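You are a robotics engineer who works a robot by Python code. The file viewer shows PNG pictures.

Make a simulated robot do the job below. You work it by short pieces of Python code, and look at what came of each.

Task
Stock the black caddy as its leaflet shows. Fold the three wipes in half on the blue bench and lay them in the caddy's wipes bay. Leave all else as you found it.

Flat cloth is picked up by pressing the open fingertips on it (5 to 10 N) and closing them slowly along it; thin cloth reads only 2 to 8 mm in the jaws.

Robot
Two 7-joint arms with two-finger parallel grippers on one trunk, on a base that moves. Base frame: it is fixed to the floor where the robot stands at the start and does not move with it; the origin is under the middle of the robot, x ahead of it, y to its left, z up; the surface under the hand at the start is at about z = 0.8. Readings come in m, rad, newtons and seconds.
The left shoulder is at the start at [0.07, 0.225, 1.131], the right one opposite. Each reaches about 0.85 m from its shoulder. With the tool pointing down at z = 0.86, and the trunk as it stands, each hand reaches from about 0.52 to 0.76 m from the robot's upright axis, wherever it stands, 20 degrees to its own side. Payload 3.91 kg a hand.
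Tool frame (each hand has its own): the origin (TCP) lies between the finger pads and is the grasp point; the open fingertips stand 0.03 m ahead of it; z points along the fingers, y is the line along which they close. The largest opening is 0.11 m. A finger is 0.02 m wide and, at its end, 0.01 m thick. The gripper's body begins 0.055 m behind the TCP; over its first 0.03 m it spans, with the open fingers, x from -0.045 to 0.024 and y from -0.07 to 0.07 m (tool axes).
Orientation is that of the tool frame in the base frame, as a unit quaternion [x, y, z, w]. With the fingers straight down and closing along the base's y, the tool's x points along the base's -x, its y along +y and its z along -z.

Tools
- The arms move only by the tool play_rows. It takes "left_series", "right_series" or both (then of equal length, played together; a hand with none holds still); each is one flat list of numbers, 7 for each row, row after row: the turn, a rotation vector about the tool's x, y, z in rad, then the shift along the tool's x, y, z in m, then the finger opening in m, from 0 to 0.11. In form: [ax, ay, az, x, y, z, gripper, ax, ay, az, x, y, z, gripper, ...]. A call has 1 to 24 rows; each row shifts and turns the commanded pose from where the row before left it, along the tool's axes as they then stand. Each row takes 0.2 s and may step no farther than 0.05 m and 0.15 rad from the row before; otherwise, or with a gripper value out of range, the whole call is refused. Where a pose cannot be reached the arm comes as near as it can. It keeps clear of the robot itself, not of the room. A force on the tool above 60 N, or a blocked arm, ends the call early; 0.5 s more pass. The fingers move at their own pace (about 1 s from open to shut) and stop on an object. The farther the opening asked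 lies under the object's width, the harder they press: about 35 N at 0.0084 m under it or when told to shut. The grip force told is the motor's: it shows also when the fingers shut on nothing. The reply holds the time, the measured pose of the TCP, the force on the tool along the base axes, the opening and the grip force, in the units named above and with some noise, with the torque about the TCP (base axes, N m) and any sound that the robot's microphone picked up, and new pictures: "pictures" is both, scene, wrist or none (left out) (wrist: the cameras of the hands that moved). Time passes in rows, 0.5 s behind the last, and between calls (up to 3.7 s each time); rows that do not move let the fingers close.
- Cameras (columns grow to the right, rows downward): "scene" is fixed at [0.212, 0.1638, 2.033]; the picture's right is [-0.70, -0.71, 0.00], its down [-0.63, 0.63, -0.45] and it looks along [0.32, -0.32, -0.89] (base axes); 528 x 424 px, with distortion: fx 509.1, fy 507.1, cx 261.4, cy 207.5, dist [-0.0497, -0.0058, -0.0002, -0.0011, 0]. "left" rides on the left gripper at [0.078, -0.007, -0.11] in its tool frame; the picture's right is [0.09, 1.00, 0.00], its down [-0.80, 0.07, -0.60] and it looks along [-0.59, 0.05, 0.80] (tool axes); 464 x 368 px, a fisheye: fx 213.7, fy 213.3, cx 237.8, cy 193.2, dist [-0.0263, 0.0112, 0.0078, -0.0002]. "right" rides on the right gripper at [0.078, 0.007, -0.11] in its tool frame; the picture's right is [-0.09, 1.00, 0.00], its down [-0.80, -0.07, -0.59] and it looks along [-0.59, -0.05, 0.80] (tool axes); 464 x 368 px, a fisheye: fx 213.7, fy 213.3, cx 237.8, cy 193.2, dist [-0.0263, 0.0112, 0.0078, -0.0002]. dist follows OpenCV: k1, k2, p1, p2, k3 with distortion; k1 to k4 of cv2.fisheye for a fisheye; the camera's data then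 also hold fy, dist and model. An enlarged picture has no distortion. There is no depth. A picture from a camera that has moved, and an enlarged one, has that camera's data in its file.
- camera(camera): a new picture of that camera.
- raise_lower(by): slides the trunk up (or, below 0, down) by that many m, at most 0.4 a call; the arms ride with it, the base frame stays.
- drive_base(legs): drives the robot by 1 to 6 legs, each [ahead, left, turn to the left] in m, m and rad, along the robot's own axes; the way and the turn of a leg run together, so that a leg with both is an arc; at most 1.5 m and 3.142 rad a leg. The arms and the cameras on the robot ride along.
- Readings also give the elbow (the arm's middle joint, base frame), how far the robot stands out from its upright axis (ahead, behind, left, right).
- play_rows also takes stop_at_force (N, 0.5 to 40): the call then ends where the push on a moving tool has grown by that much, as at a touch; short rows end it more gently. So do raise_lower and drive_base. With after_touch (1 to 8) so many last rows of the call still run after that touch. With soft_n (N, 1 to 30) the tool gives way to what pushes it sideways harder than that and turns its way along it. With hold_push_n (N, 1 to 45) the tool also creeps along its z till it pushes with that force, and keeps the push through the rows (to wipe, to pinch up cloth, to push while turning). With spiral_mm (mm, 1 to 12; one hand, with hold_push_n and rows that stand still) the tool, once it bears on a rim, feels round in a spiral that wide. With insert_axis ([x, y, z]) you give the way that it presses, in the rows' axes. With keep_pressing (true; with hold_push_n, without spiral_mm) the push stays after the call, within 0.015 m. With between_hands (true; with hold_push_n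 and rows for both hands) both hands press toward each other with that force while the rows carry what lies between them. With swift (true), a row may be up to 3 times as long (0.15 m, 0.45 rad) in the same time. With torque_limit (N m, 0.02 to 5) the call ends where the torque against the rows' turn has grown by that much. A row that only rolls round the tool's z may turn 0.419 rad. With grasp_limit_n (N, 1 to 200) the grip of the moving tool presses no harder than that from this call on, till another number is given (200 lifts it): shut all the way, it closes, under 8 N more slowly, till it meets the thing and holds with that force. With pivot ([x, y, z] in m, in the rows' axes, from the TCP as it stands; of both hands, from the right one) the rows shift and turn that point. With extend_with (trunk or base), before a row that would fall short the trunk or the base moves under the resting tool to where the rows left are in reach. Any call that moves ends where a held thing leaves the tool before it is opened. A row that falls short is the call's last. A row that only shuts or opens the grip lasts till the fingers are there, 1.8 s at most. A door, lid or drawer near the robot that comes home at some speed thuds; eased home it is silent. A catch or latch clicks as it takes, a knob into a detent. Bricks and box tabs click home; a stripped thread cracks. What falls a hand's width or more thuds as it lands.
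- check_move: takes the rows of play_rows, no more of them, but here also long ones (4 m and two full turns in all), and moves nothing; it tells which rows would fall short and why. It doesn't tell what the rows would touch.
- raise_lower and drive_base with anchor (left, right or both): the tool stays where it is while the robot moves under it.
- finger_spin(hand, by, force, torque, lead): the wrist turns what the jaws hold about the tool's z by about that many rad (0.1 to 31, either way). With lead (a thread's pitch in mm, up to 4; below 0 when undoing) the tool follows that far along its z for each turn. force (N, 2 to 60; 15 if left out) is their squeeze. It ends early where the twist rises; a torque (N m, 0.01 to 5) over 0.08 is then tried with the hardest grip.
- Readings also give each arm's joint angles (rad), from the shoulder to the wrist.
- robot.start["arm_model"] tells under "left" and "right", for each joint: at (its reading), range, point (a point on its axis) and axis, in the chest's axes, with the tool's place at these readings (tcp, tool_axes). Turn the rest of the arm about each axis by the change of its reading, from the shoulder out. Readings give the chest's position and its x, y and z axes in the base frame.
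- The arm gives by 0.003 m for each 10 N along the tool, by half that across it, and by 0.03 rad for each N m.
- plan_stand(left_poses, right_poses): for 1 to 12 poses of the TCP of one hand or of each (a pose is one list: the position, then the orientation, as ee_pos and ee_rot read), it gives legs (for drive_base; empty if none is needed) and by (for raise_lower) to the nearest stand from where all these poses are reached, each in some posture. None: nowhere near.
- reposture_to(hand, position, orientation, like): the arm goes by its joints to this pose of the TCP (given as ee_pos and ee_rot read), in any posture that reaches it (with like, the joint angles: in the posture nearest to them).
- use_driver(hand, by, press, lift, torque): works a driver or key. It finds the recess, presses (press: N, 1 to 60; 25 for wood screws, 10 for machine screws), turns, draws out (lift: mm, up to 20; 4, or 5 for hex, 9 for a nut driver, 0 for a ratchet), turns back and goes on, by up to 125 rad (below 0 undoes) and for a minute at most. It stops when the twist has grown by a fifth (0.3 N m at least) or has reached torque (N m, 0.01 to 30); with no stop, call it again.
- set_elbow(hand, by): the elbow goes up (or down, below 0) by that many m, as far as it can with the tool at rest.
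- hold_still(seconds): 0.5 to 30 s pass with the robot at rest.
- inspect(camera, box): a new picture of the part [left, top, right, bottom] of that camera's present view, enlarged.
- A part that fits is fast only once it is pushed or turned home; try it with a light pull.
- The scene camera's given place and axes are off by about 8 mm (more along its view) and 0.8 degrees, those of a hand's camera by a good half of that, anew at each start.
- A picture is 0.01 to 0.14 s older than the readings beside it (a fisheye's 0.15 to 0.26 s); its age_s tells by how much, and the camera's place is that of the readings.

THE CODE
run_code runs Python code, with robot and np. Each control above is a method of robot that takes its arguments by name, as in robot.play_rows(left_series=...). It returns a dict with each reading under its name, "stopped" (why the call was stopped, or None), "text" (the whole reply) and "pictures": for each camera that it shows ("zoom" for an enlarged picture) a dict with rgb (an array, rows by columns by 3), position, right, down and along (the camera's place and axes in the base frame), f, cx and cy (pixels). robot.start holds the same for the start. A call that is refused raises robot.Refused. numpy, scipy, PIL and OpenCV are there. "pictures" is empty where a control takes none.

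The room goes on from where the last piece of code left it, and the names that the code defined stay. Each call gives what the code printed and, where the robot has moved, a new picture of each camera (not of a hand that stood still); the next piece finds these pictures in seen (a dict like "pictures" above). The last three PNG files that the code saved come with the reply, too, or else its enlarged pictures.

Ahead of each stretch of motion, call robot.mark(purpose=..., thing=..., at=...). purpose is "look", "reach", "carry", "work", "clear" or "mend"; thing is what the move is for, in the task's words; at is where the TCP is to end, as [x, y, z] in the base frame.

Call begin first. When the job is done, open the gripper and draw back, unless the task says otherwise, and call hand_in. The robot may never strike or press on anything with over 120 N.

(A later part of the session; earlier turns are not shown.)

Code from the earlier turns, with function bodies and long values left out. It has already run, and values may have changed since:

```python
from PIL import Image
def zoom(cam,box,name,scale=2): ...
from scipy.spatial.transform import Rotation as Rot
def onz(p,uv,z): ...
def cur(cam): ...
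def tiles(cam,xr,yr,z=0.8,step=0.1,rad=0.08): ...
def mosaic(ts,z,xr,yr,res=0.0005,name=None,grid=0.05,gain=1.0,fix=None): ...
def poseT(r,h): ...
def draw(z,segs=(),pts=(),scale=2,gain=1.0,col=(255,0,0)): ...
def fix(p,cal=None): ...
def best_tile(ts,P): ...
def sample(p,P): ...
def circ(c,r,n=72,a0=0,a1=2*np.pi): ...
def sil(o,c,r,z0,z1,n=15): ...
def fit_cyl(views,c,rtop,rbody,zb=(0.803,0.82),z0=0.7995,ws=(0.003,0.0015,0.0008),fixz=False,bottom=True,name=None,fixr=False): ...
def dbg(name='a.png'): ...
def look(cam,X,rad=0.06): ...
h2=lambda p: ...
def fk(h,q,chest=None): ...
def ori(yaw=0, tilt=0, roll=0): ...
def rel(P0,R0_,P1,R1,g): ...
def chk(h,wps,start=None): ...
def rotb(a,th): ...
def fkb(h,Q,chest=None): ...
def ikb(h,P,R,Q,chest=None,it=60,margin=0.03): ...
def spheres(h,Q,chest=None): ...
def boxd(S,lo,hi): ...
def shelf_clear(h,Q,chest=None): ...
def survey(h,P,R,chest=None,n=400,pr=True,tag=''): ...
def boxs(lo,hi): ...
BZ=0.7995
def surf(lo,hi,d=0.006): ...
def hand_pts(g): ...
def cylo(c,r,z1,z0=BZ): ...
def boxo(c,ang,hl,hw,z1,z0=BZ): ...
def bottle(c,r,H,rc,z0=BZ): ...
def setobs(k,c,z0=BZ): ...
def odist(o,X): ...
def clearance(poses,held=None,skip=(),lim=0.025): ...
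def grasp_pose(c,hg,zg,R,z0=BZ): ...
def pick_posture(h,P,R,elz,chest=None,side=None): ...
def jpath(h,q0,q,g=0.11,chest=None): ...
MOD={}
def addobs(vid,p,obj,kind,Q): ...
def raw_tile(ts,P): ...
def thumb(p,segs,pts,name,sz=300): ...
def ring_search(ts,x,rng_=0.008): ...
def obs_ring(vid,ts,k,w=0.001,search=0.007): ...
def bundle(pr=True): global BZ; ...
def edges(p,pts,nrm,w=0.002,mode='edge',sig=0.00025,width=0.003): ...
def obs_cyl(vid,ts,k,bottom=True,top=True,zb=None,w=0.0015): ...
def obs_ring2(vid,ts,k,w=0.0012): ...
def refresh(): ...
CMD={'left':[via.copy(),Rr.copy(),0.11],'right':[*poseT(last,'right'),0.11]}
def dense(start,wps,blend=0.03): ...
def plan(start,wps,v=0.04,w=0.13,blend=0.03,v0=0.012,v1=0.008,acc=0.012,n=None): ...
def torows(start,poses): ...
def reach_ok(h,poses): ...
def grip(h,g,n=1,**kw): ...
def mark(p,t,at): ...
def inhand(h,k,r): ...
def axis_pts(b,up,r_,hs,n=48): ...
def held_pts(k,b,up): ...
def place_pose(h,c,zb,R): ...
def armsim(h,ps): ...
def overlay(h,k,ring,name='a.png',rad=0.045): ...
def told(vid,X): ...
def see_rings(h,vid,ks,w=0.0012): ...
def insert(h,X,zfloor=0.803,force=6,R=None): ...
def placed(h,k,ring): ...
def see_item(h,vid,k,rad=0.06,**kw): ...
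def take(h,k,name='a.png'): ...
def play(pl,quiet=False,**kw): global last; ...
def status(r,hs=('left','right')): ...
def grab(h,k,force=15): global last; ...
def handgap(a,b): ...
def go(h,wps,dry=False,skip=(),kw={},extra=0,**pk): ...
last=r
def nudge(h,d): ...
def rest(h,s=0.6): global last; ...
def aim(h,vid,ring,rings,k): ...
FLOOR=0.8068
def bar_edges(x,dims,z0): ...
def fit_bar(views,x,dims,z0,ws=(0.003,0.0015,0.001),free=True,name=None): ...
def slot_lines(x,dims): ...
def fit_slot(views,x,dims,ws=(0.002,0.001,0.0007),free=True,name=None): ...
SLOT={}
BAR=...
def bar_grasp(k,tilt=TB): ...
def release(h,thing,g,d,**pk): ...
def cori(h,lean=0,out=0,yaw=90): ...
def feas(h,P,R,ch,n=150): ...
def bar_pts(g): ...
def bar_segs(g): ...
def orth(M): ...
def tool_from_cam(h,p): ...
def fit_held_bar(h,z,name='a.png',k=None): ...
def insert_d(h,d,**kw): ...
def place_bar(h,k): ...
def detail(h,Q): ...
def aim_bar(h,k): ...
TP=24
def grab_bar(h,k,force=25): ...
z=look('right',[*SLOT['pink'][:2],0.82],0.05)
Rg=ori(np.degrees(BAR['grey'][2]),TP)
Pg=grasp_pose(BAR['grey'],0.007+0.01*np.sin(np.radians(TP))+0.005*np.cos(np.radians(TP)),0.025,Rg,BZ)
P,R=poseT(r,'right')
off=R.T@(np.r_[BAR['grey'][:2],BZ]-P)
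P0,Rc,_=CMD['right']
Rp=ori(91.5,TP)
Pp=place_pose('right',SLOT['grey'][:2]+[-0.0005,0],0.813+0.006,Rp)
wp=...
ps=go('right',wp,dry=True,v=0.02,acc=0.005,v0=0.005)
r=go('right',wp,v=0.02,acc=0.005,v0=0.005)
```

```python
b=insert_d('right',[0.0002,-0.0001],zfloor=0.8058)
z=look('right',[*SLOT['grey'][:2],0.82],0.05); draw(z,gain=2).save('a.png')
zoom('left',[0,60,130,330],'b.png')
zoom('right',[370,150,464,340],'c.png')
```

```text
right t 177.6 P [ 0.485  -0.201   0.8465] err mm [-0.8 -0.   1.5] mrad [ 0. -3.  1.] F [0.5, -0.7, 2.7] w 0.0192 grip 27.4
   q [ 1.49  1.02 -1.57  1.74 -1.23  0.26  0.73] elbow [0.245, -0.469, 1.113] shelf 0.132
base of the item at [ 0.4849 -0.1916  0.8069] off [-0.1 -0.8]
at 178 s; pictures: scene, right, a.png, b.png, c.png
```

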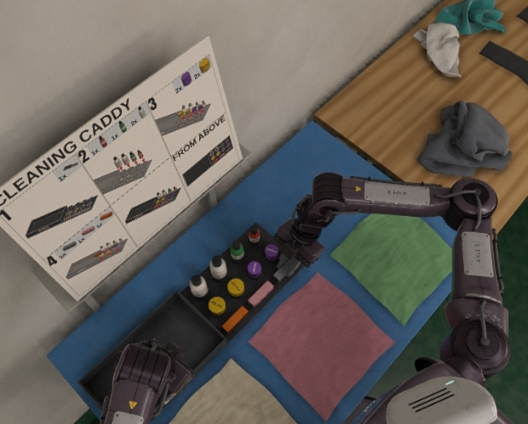

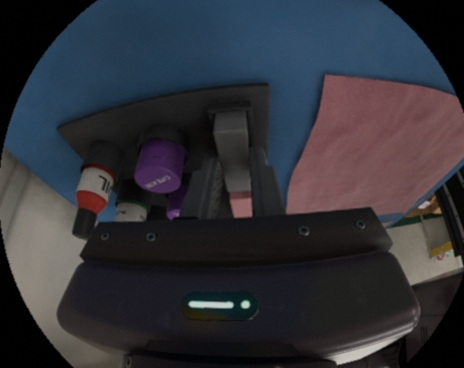

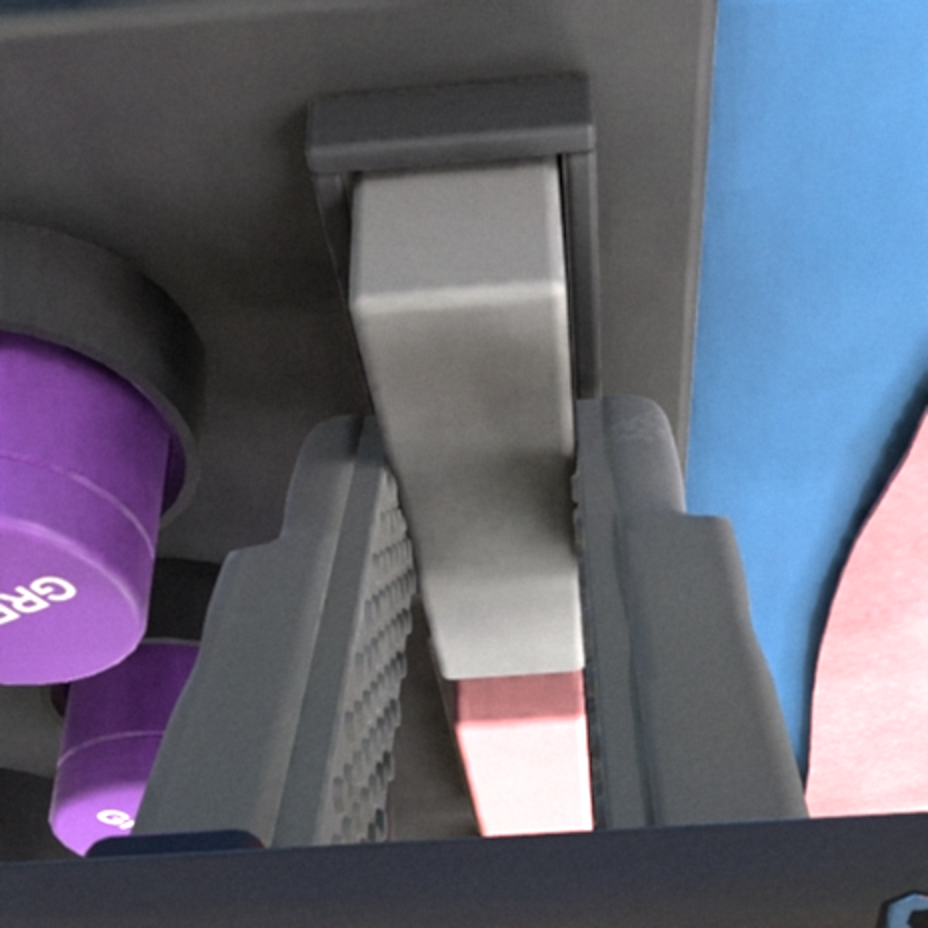

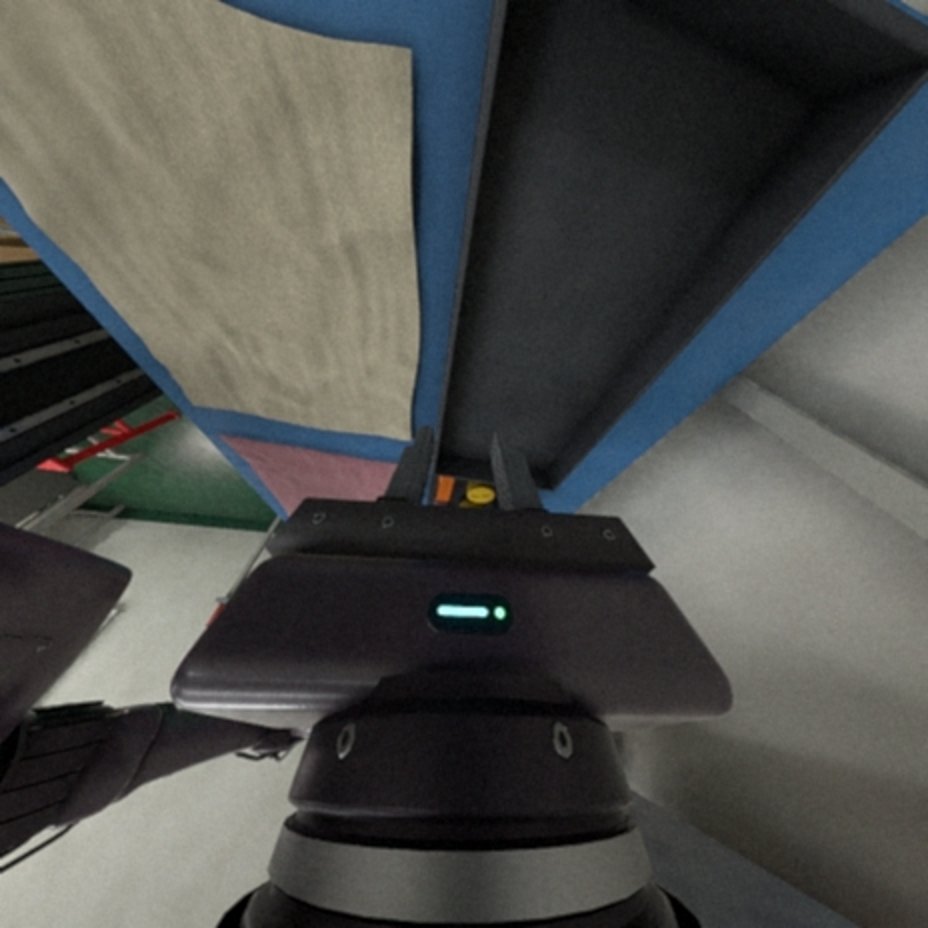

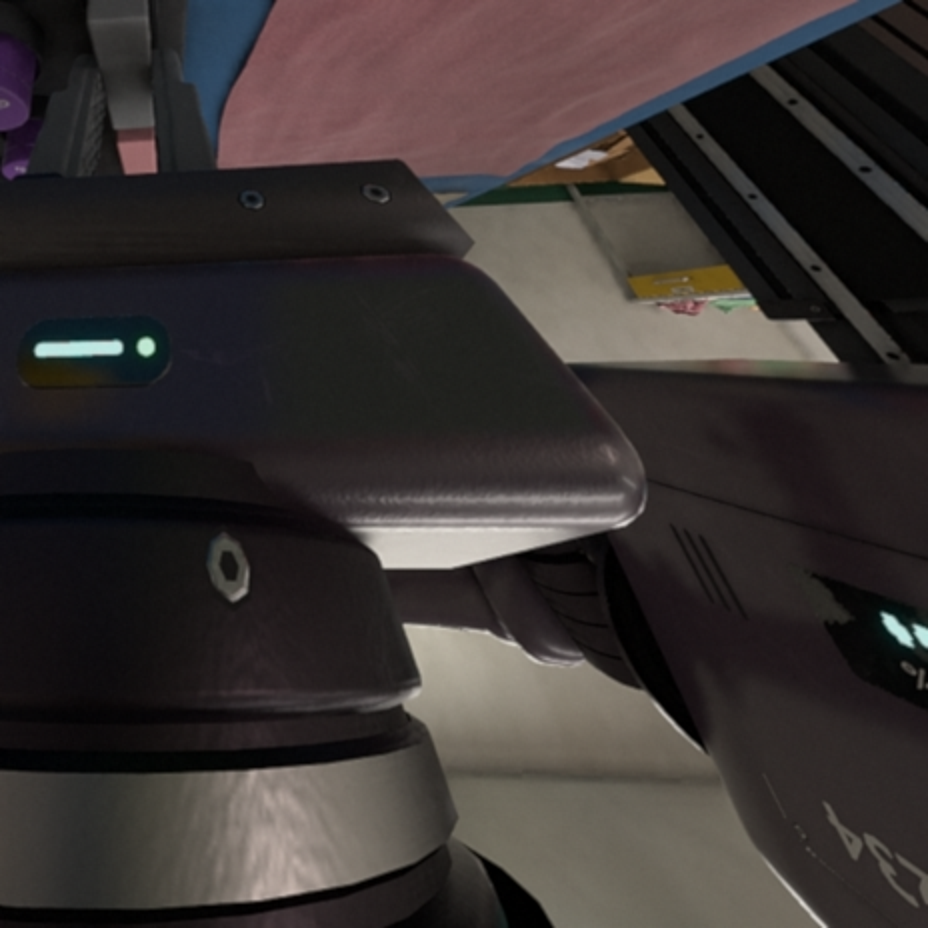

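```python
place_bar('right','grey')
def stiles(xr,yr,cam='scene',step=0.15,rad=0.09):
    ts=tiles(cam,xr,yr,step=step,rad=rad)
    for t_ in ts: t_['cam']=cam
    return ts
TS=stiles((0.15,0.45),(-0.6,0.3))
mosaic(TS,BZ+0.002,(0.12,0.48),(-0.62,0.36),res=0.0007,name='a.png',gain=1.5,fix=fix)
TL=stiles((0.15,0.65),(0.0,0.4),'left')
mosaic(TL,BZ+0.002,(0.12,0.48),(-0.02,0.38),res=0.0005,name='b.png',gain=1.2,fix=fix)
p=cur('scene'); p['cam']='scene'
for z in (0.2,0.3,0.4): print(z,onz(fix(p),[(365,396),(375,398.5),(337,424)],z).round(3).tolist())
def simpath(h,poses,ch,q):
    Q=np.array([q]); out=[]; E=[]
    for p_,r_ in poses: Q,e=ikb(h,np.array(p_),r_,Q,ch,it=30,margin=0.1); out.append(Q[0]); E.append(e[0])
    return np.array(out),np.array(E)
key=[(0.45,0.88,0),(0.40,0.833,0),(0.30,0.89,0),(0.22,0.84,0),(0.285,0.835,0),(0.33,0.99,0),(0.47,0.98,20),(0.595,0.845,30)]
for dz in (0.0,0.06,0.12):
    ch=(np.array([-0.146,0,1.13+dz]),np.eye(3)); ps=[]
    for a,b in zip(key[:-1],key[1:]):
        for t in np.linspace(0,1,5)[1:]:
            x,z,l=np.array(a)*(1-t)+np.array(b)*t; ps.append(((x,-0.105,z),cori('right',l)))
    Q,E=simpath('right',ps,ch,last['right_joint angles']); print(dz,'err',E.max().round(4),'shelf',shelf_clear('right',Q,ch).min().round(3)); print(Q[3::4].round(2))
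```

```text
0.2 [[0.114, -0.237, 0.2], [0.084, -0.255, 0.2], [0.121, -0.102, 0.2]]
0.3 [[0.119, -0.215, 0.3], [0.091, -0.232, 0.3], [0.126, -0.087, 0.3]]
0.4 [[0.124, -0.193, 0.4], [0.098, -0.209, 0.4], [0.131, -0.073, 0.4]]
0.0 err 0.0 shelf 0.125
[[ 1.7   0.35 -1.91  1.33 -1.31  0.2   0.98]
 [ 1.87  0.54 -1.87  1.85 -1.37  0.21  1.29]
 [ 1.78  0.6  -1.9   2.12 -1.3   0.04  1.5 ]
 [ 1.77  0.54 -1.92  1.87 -1.28  0.09  1.32]
 [ 2.18  0.45 -1.99  1.72 -1.37  0.53  1.21]
 [ 2.1   0.33 -2.09  1.41 -1.14  0.24  1.09]
 [ 1.71  0.08 -2.25  0.82 -0.79  0.14  0.93]]
0.06 err 0.0 shelf 0.123
[[ 1.51  0.34 -1.8   1.23 -1.31  0.03  0.9 ]
 [ 1.66  0.54 -1.81  1.79 -1.37  0.04  1.24]
 [ 1.56  0.6  -1.87  2.03 -1.3  -0.14  1.41]
 [ 1.56  0.54 -1.87  1.79 -1.27 -0.07  1.24]
 [ 1.99  0.48 -1.92  1.73 -1.37  0.35  1.22]
 [ 1.93  0.37 -2.02  1.41 -1.14  0.09  1.06]
 [ 1.54  0.05 -2.18  0.68 -0.75  0.07  0.84]]
0.12 err 0.0 shelf 0.121
[[ 1.38  0.3  -1.79  1.11 -1.24 -0.04  0.82]
 [ 1.44  0.54 -1.72  1.7  -1.37 -0.13  1.16]
 [ 1.32  0.6  -1.8   1.91 -1.29 -0.31  1.29]
 [ 1.34  0.53 -1.79  1.66 -1.26 -0.22  1.12]
 [ 1.8   0.5  -1.86  1.7  -1.36  0.18  1.19]
 [ 1.76  0.38 -1.95  1.38 -1.12 -0.06  1.01]
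 [ 1.35 -0.04 -2.12  0.41 -0.7   0.07  0.7 ]]
at 178 s; pictures: a.png, b.png
```

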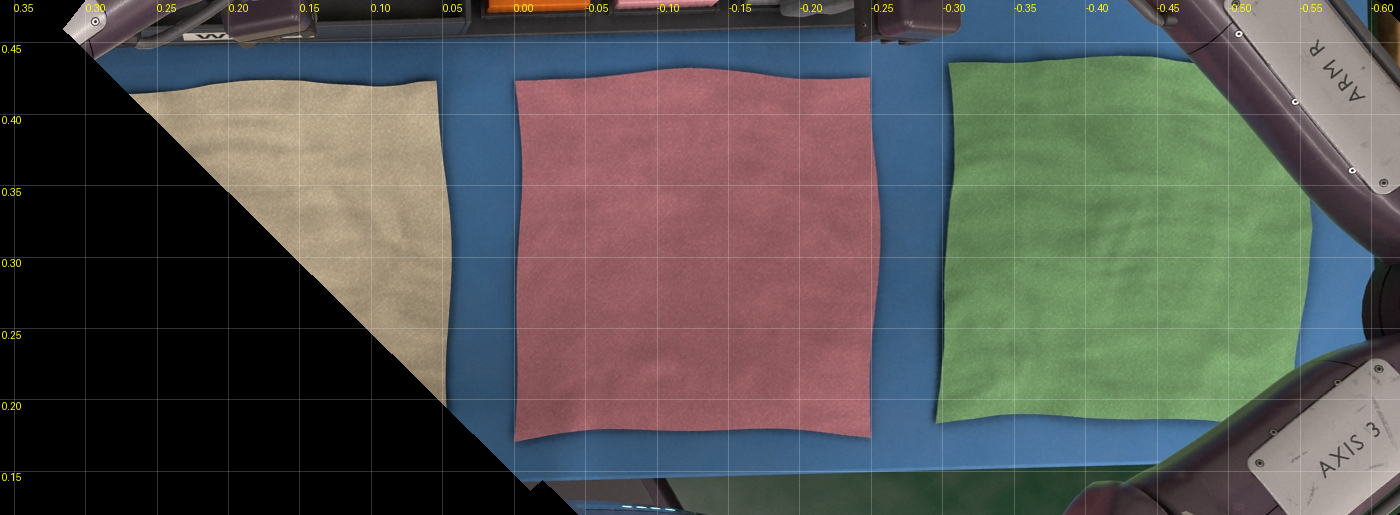

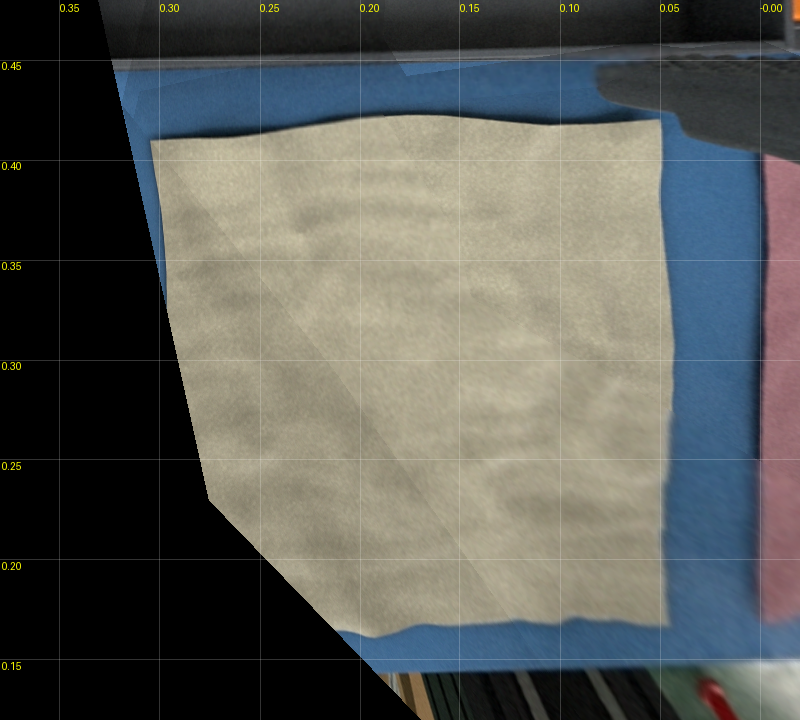

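```python
release('right','grey bar',0.032,0.045)
def sync(r):
    for h in ('left','right'): P,R=poseT(r,h); CMD[h][0],CMD[h][1]=P,R
def drive_to(x,y,anchor=None,**kw):
    global last
    bx,by,th=last['robot x, y, heading']; d=np.array([x-bx,y-by]); c,s=np.cos(th),np.sin(th)
    a=dict(legs=[[float(c*d[0]+s*d[1]),float(-s*d[0]+c*d[1]),0.0]],**kw)
    if anchor: a['anchor']=anchor
    r=robot.drive_base(**a); last=r; sync(r); status(r); print('base',r['robot x, y, heading'],'chest',r['chest position'],r['stands out']); return r
mark('reach','pink wipe',(0.40,-0.23,0.835))
r=drive_to(-0.15,-0.125,anchor='both')
```

```text
right t 179.2 P [ 0.4854 -0.2189  0.8885] err mm [-0.9  0.4  0.9] mrad [ 1. -2.  4.] F [0.0, 0.7, -1.2] w 0.032 grip 0.0
   q [ 1.59  1.05 -1.57  1.75 -1.31  0.33  0.71] elbow [0.236, -0.476, 1.133] shelf 0.118
left t 183.7 P [0.4751 0.1614 0.9296] err mm [0. 0. 0.] mrad [0. 0. 0.] F [-0.6, -1.0, -0.3] w 0.0416 grip 0.0
   q [ 1.94  0.6  -2.12  1.05 -1.3   0.6   0.61] elbow [0.169, 0.255, 1.214] shelf 0.102
right t 183.7 P [ 0.4887 -0.218   0.8883] err mm [0. 0. 0.] mrad [0. 0. 0.] F [-3.7, 0.4, 1.6] w 0.032 grip 0.1
   q [ 1.62  0.34 -1.67  0.88 -1.31  0.45  0.58] elbow [0.212, -0.429, 1.145] shelf 0.114
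base [-0.1455, -0.1177, -0.004] chest [-0.1405, -0.1219, 1.1312] [0.69, 0.26, 0.46, 0.37]
at 184 s; pictures: scene, right, left
```

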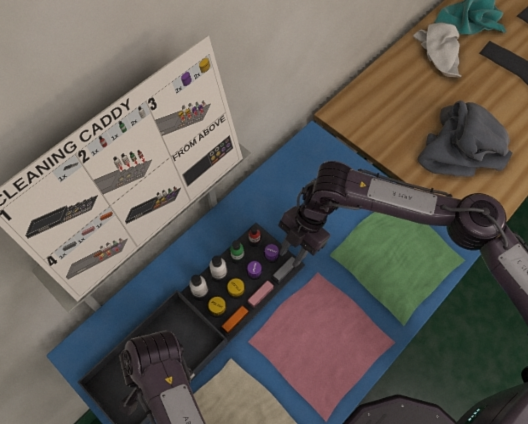

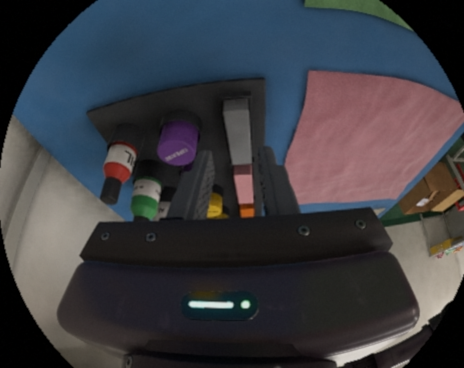

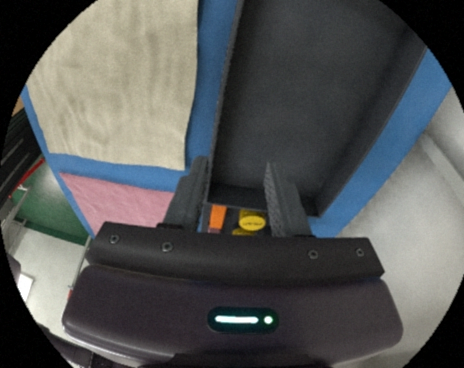

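```python
y0=SLOT['grey']; z=look('right',[*y0[:2],0.82],0.07)
draw(fix(z),[np.array(e[:2]) for e in slot_lines(y0[:3],y0[3:])]+[circ(MOD['ringP2'][:3],0.019)[0]],gain=2).save('a.png')
zoom('scene',[320,370,460,424],'b.png')
p=cur('scene'); p['cam']='scene'
for zz in (0.25,0.35): print(zz,onz(fix(p),[(386,397),(362,407),(410,397),(345,422)],zz).round(3).tolist())
HH=('left','right')
def plan2(wl,wr,**pk):
    n=max(len(plan(CMD['left'],wl,**pk)),len(plan(CMD['right'],wr,**pk)))
    return {'left':plan(CMD['left'],wl,**{**pk,'n':n}),'right':plan(CMD['right'],wr,**{**pk,'n':n})}
def dry2(pl,skip=('bench',)):
    n=len(pl['left']); idx=range(n) if n<=24 else [int(round(i)) for i in np.linspace(0,n-1,24)]
    print(n,'rows;',robot.check_move(**{h+'_series':torows(CMD[h],[pl[h][i] for i in idx]) for h in HH})['text'],'gap %.3f'%min(handgap(a,b) for a,b in zip(pl['left'],pl['right'])))
    for h in HH: print('  ',h,clearance(pl[h],skip=skip,lim=0.015)); armsim(h,pl[h])
OP=0.034
def cp(h,x,y,z,lean=0,g=OP,b=0.03): return (np.array([x,y,z]),cori(h,lean),g,b)
xl=0.4240-0.007-OP/2; xr=0.4255-0.007-OP/2; yl=-0.022; yr=-0.228; zt=BZ+0.03+0.012
wl=[cp('left',xl+0.008,yl+0.03,0.895),cp('left',xl,yl,zt)]
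wr=[cp('right',xr+0.01,yr,0.885),cp('right',xr,yr,zt)]
pl=plan2(wl,wr,v=0.03,w=0.11); dry2(pl)
```

```text
0.25 [[0.065, -0.273, 0.25], [0.101, -0.192, 0.25], [0.007, -0.329, 0.25], [0.11, -0.118, 0.25]]
0.35 [[0.073, -0.248, 0.35], [0.107, -0.172, 0.35], [0.019, -0.301, 0.35], [0.115, -0.102, 0.35]]
10 rows; every row is in reach gap 0.112
   left {}
   sim: shelf 0.106 err 0.0 end q [ 1.8   0.32 -2.02  1.38 -1.24  0.28  1.06] elbow z min 1.19
   right {}
   sim: shelf 0.117 err 0.0 end q [ 1.68  0.37 -1.83  1.34 -1.38  0.15  0.97] elbow z min 1.15
at 184 s; pictures: scene, a.png, b.png
```

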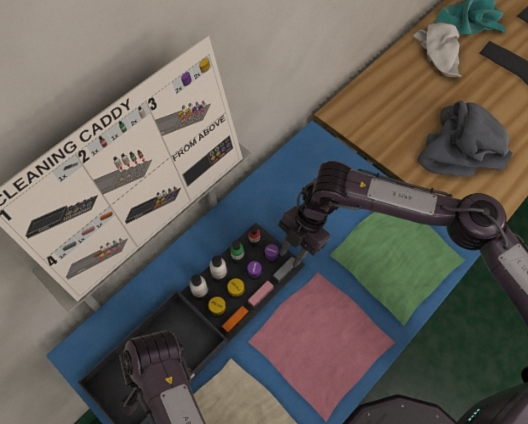

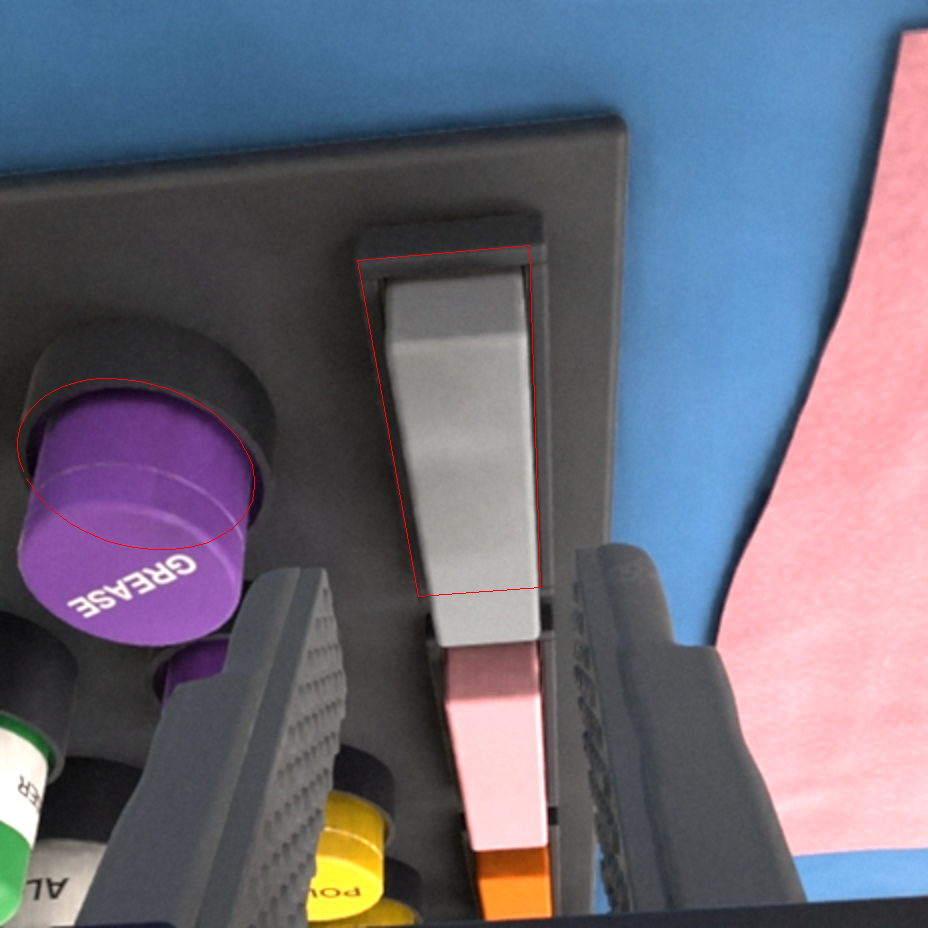

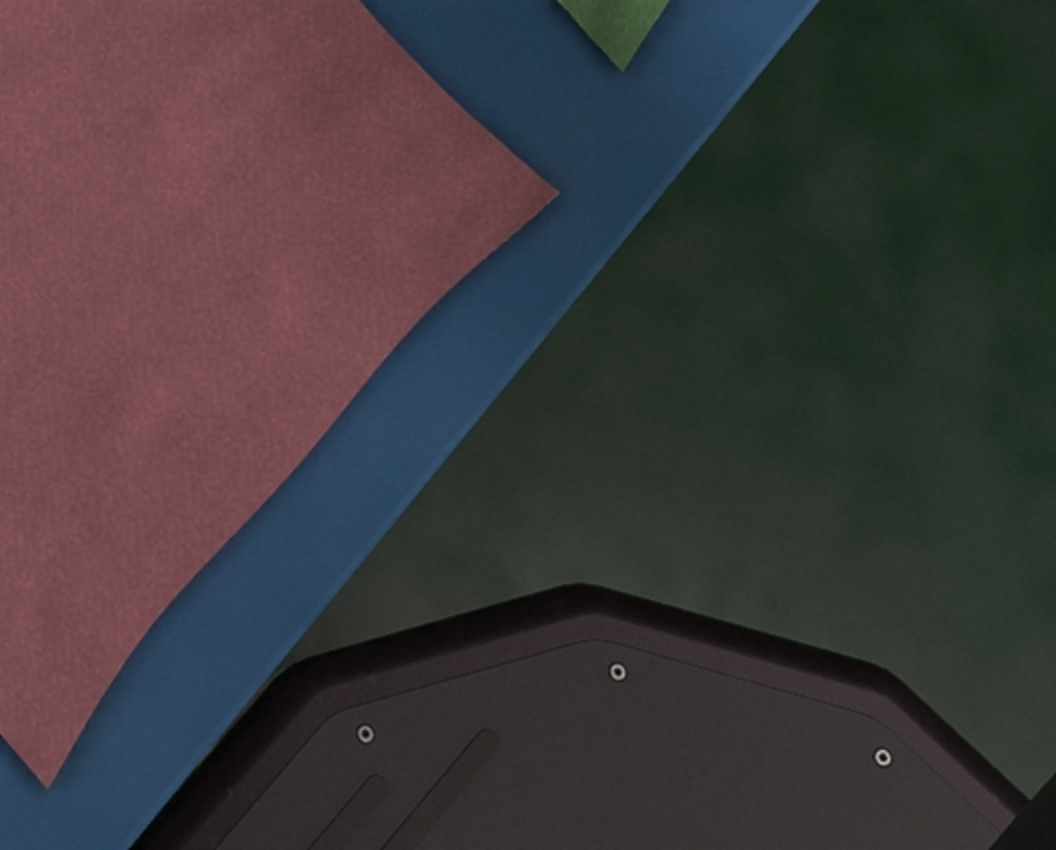

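```python
zt=BZ+0.03+0.008
wl=[cp('left',xl+0.008,yl+0.03,0.895),cp('left',xl,yl,zt)]
wr=[cp('right',xr+0.01,yr,0.885),cp('right',xr,yr,zt)]
pl=plan2(wl,wr,v=0.03,w=0.11)
mark('reach','pink wipe',(xr,yr,zt))
r=play({h:pl[h]+[pl[h][-1]] for h in HH})
def tips(name='a.png',rad=0.05,gain=1.4):
    ims=[]
    for h in HH:
        P,R=poseT(last,h); ims.append(np.array(draw(look(h,P+0.028*R[:,2],rad),gain=gain)))
    Image.fromarray(np.hstack(ims)).resize((1500,750)).save(name)
tips()
```

```text
left t 186.0 P [ 0.3994 -0.0229  0.839 ] err mm [-0.6 -0.9 -0. ] mrad [ 0. -3.  3.] F [-0.1, 0.2, -1.0] w 0.0356 grip 0.0
   q [ 1.81  0.33 -2.04  1.41 -1.22  0.28  1.08] elbow [0.207, 0.181, 1.192] shelf 0.195
right t 186.0 P [ 0.4001 -0.2287  0.8391] err mm [-1.4 -0.7  0.1] mrad [-1. -1.  3.] F [-0.5, -2.2, 1.1] w 0.0352 grip 0.1
   q [ 1.83  0.33 -2.06  1.41 -1.2   0.3   1.08] elbow [0.205, -0.429, 1.196] shelf 0.201
at 186 s; pictures: scene, right, left, a.png
```

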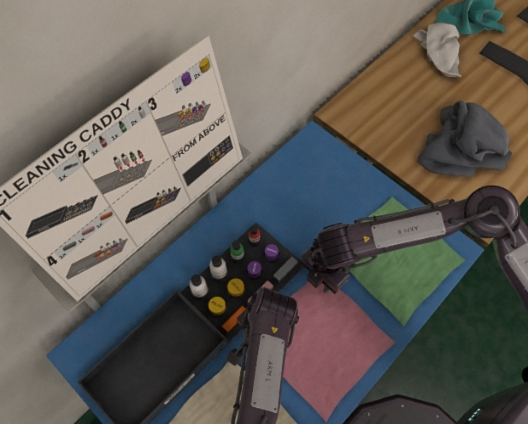

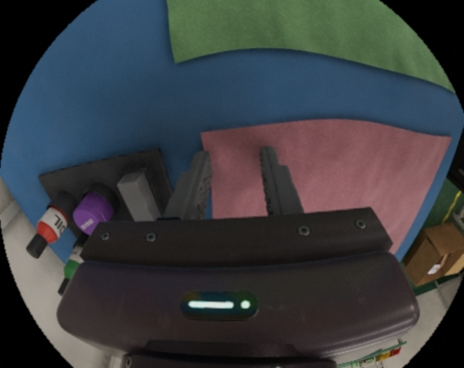

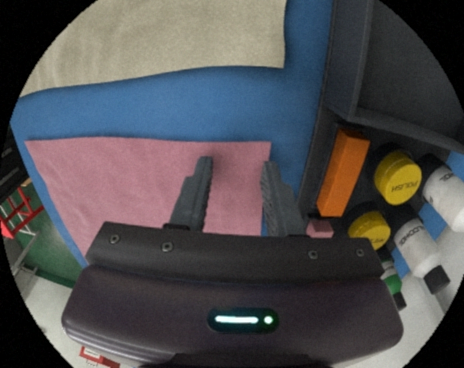

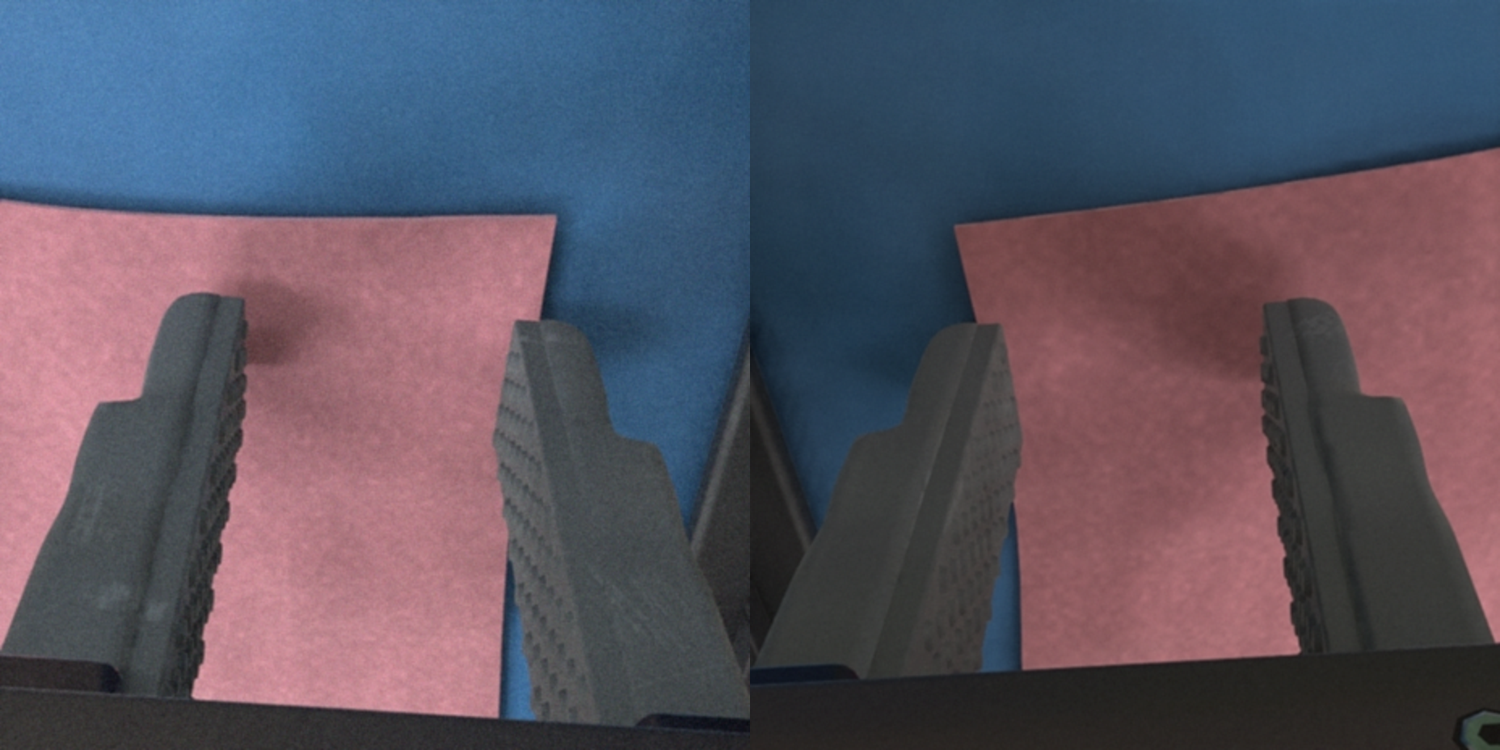

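```python
def pinch(op=OP,force=7,nstill=7,step=0.005):
    gs=[op]*nstill+list(np.arange(op-step,0.006,-step))+[0.0,0.0,0.0]
    pl={h:[(CMD[h][0],CMD[h][1],float(g)) for g in gs] for h in HH}
    return play(pl,hold_push_n=force,grasp_limit_n=40)
mark('work','pink wipe',(xr,yr,BZ+0.031))
r=pinch(); tips()
```

```text
left t 194.1 P [ 0.3997 -0.0236  0.8318] err mm [0. 0. 0.] mrad [ 0. -3.  6.] F [-0.7, 1.1, 7.0] w 0.0026 grip 14.3
   q [ 1.79  0.32 -2.04  1.39 -1.21  0.27  1.08] elbow [0.209, 0.179, 1.186] shelf 0.196
right t 194.1 P [ 0.4007 -0.2285  0.8317] err mm [0. 0. 0.] mrad [ 4. -1.  3.] F [-2.4, -1.7, 7.1] w 0.0024 grip 19.1
   q [ 1.81  0.33 -2.07  1.4  -1.19  0.29  1.07] elbow [0.206, -0.428, 1.19] shelf 0.201
at 194 s; pictures: scene, right, left, a.png
```

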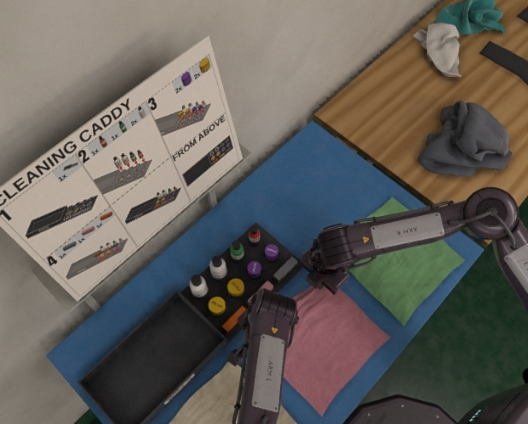

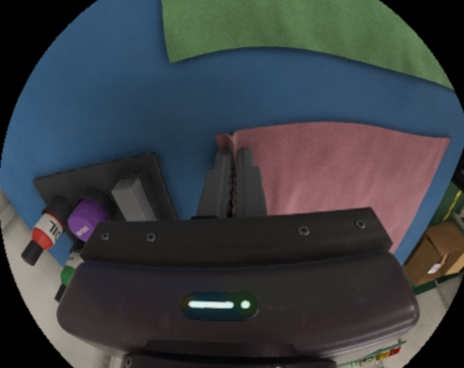

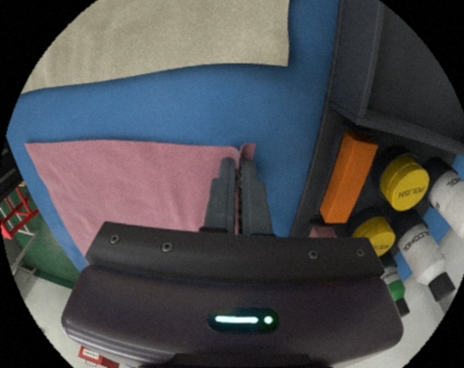

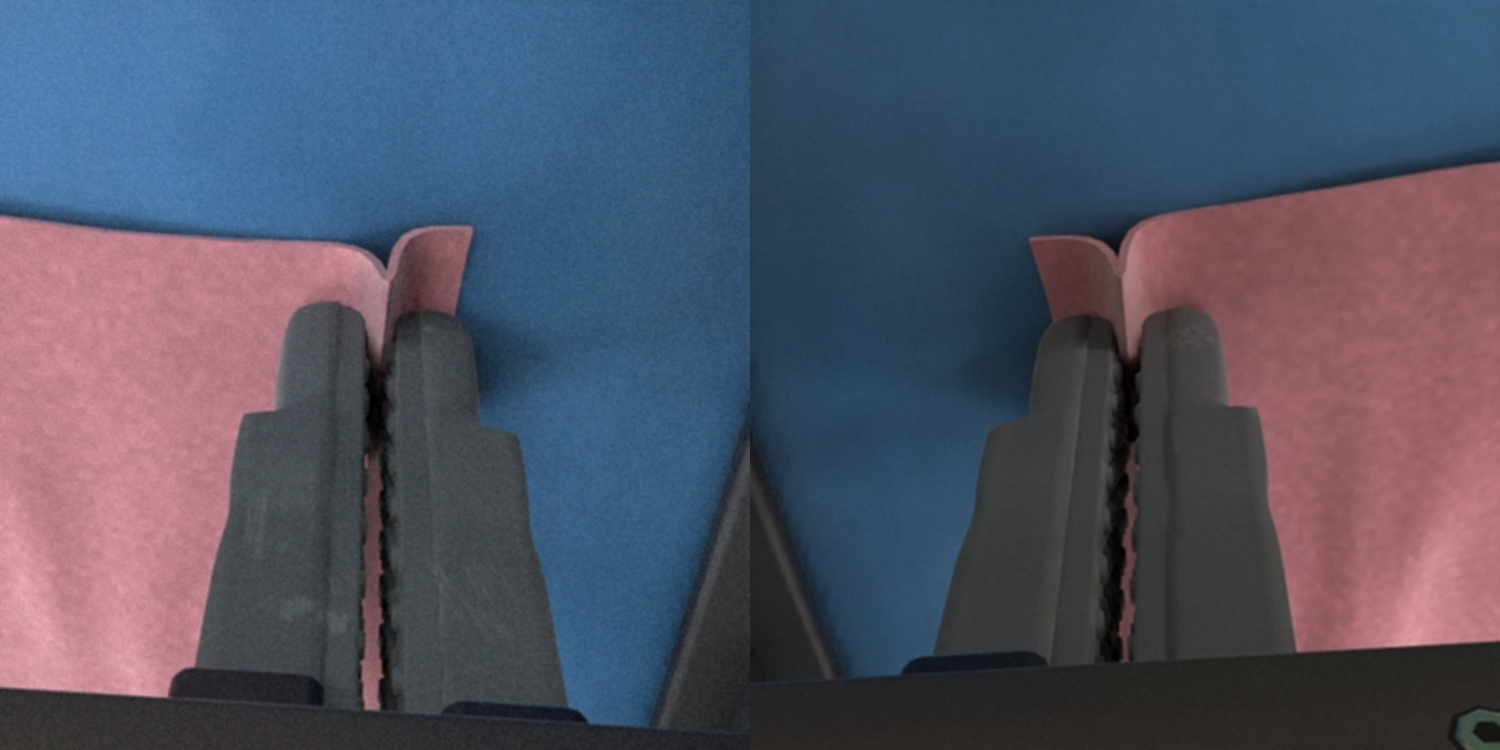

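```python
def wmap(xr_,yr_,name='a.png',cam='scene',z=None,res=0.0005,gain=1.5):
    ts=stiles(xr_,yr_,cam); return mosaic(ts,z or BZ+0.003,xr_,yr_,res=res,name=name,gain=gain,fix=fix,grid=0.025)
wmap((0.125,0.45),(-0.30,0.05),'a.png')
wmap((0.125,0.45),(-0.30,0.05),'b.png','right')
wmap((0.125,0.45),(-0.30,0.05),'c.png','left',gain=1.1);
```

```text
at 194 s; pictures: a.png, b.png, c.png
```

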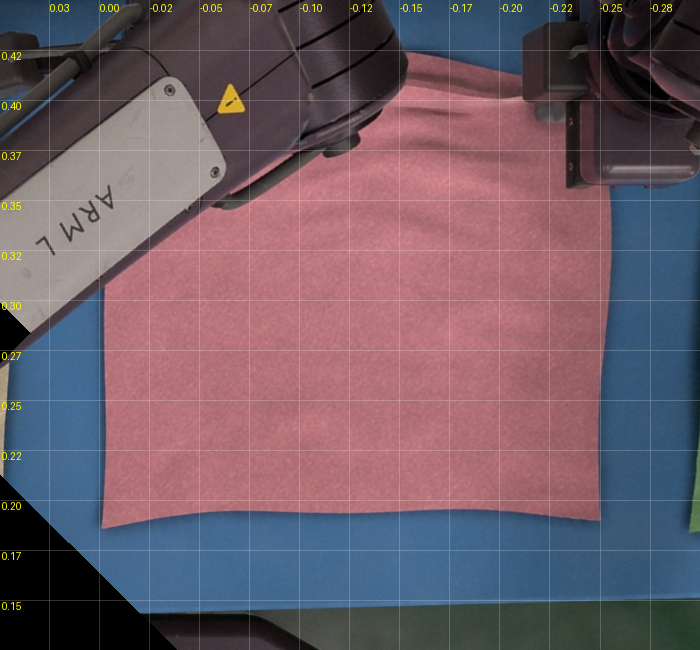

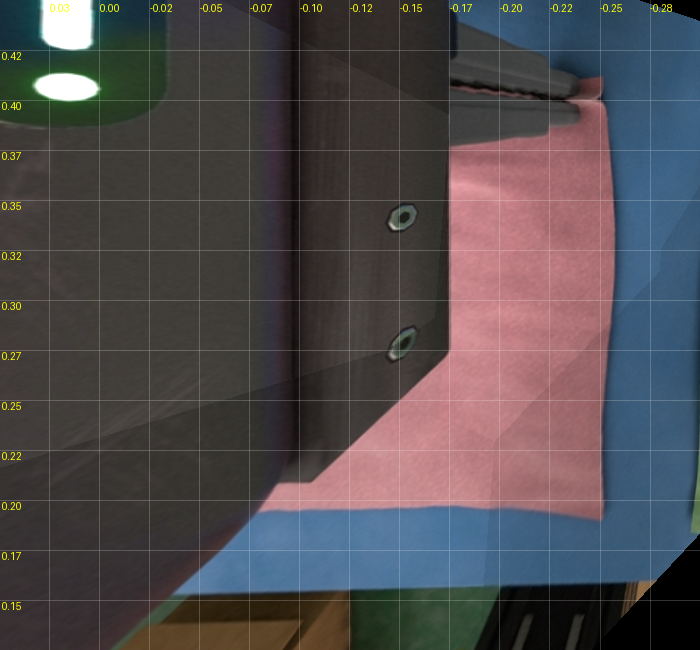

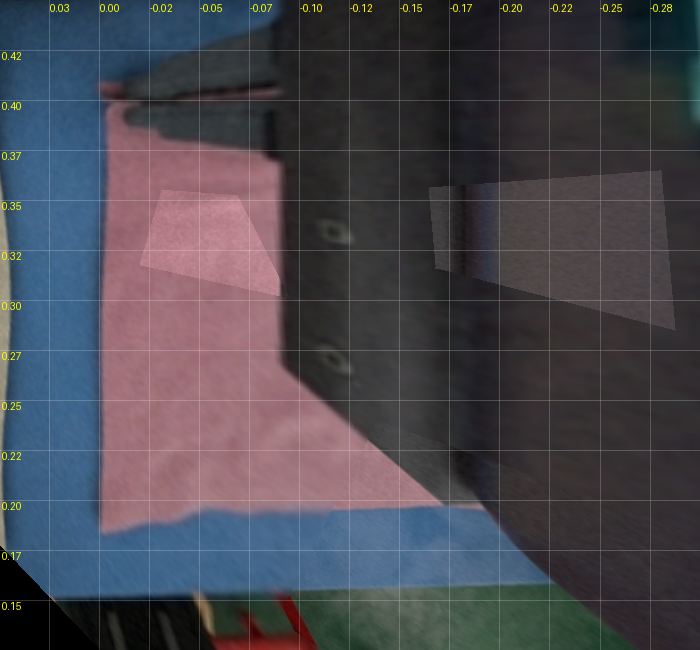

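```python
import inspect as _i
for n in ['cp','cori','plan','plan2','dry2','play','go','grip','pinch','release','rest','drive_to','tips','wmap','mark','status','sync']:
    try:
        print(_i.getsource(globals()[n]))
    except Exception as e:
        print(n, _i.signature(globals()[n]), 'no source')
print({h:(CMD[h][0].round(4),CMD[h][2]) for h in CMD})
wmap((0.13,0.50),(-0.32,0.08),'w0')
```

```text
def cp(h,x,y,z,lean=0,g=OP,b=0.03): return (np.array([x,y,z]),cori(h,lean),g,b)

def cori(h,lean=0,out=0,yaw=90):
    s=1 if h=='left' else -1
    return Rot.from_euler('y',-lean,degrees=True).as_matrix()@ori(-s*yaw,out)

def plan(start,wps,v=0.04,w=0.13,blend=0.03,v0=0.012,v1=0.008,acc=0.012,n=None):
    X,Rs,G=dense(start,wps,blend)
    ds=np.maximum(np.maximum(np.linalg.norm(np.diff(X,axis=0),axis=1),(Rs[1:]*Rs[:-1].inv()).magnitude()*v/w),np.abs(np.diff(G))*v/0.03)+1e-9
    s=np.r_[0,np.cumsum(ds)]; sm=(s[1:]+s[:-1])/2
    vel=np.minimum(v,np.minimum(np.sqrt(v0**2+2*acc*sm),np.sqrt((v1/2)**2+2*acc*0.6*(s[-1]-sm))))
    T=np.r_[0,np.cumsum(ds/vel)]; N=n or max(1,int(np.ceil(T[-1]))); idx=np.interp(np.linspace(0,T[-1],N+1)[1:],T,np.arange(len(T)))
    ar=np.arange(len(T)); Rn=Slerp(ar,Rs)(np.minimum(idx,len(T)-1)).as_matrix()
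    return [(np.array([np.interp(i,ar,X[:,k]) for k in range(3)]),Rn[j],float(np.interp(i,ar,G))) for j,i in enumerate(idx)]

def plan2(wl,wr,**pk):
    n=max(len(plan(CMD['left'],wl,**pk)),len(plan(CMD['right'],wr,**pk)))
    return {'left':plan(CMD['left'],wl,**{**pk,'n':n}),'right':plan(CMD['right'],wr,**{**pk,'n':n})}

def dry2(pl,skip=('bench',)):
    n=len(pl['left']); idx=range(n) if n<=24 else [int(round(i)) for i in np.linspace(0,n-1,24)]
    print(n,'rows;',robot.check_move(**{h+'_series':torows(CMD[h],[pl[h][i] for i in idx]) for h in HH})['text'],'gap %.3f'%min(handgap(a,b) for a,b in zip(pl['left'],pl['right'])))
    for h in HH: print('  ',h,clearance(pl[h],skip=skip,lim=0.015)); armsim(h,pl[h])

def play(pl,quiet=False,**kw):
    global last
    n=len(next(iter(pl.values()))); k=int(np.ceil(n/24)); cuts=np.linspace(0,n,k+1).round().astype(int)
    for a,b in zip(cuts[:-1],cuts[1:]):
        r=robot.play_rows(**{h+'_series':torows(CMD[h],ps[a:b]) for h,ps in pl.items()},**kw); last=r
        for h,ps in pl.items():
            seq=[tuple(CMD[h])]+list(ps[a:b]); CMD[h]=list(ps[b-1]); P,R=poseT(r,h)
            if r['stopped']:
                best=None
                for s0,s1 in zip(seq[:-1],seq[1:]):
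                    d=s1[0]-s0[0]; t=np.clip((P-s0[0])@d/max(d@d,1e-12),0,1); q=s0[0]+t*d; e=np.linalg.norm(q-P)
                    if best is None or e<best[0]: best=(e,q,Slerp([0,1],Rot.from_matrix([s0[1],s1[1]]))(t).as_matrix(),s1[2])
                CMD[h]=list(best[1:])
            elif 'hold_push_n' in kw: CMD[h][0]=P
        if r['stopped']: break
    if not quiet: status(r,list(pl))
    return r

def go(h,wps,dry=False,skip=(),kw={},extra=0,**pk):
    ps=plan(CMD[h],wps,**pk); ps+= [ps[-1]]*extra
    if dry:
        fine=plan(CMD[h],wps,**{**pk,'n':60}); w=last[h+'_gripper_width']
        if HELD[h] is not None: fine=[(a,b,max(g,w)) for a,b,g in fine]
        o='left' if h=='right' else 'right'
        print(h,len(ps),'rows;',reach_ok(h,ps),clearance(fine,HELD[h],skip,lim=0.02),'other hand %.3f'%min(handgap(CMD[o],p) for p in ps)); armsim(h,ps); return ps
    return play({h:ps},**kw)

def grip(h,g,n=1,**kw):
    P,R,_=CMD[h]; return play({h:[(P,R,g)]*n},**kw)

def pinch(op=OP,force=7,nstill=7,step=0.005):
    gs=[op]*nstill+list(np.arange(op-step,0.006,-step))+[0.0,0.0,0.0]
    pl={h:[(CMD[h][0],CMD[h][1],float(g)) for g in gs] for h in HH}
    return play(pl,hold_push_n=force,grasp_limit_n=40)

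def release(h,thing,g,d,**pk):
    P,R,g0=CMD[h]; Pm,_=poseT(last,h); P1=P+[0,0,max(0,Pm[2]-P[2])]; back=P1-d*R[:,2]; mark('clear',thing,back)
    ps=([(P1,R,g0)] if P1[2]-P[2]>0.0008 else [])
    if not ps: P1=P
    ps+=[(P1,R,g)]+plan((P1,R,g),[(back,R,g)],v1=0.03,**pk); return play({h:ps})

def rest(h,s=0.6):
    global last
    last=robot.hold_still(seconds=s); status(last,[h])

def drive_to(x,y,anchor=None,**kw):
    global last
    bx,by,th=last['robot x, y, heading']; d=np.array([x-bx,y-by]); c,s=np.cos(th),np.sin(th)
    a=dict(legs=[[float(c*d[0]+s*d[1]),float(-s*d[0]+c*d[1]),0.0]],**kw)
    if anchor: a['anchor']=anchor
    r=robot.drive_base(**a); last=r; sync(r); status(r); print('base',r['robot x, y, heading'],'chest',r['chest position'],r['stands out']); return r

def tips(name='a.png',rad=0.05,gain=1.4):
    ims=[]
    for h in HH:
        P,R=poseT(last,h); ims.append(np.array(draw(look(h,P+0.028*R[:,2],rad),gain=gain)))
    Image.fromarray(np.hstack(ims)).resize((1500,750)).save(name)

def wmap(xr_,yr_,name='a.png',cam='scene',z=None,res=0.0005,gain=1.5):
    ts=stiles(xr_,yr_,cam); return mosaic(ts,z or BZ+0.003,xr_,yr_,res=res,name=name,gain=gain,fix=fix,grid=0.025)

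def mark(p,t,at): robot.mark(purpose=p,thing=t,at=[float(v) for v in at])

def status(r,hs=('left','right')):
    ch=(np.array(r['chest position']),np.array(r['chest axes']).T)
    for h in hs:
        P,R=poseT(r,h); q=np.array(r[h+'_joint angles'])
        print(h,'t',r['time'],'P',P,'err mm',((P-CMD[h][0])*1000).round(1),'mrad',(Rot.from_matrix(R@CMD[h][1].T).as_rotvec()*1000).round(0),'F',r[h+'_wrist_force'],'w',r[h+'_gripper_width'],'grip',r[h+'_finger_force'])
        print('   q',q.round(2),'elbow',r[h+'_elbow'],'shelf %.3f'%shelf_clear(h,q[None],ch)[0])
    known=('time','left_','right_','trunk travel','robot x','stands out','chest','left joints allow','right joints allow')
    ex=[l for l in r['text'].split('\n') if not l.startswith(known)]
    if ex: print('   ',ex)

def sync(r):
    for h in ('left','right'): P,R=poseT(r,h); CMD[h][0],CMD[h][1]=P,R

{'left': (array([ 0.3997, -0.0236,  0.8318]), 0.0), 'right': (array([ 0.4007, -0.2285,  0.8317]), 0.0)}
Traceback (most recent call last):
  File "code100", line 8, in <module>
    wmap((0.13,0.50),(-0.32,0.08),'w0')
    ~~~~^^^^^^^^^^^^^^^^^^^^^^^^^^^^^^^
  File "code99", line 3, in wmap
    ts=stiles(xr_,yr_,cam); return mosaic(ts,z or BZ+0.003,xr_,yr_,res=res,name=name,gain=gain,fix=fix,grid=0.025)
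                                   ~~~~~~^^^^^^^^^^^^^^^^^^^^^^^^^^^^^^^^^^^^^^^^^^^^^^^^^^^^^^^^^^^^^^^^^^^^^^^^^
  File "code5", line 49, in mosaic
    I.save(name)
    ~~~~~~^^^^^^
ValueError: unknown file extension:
at 194 s; pictures: 750_zoom.png, 751_zoom.png, 752_zoom.png
```

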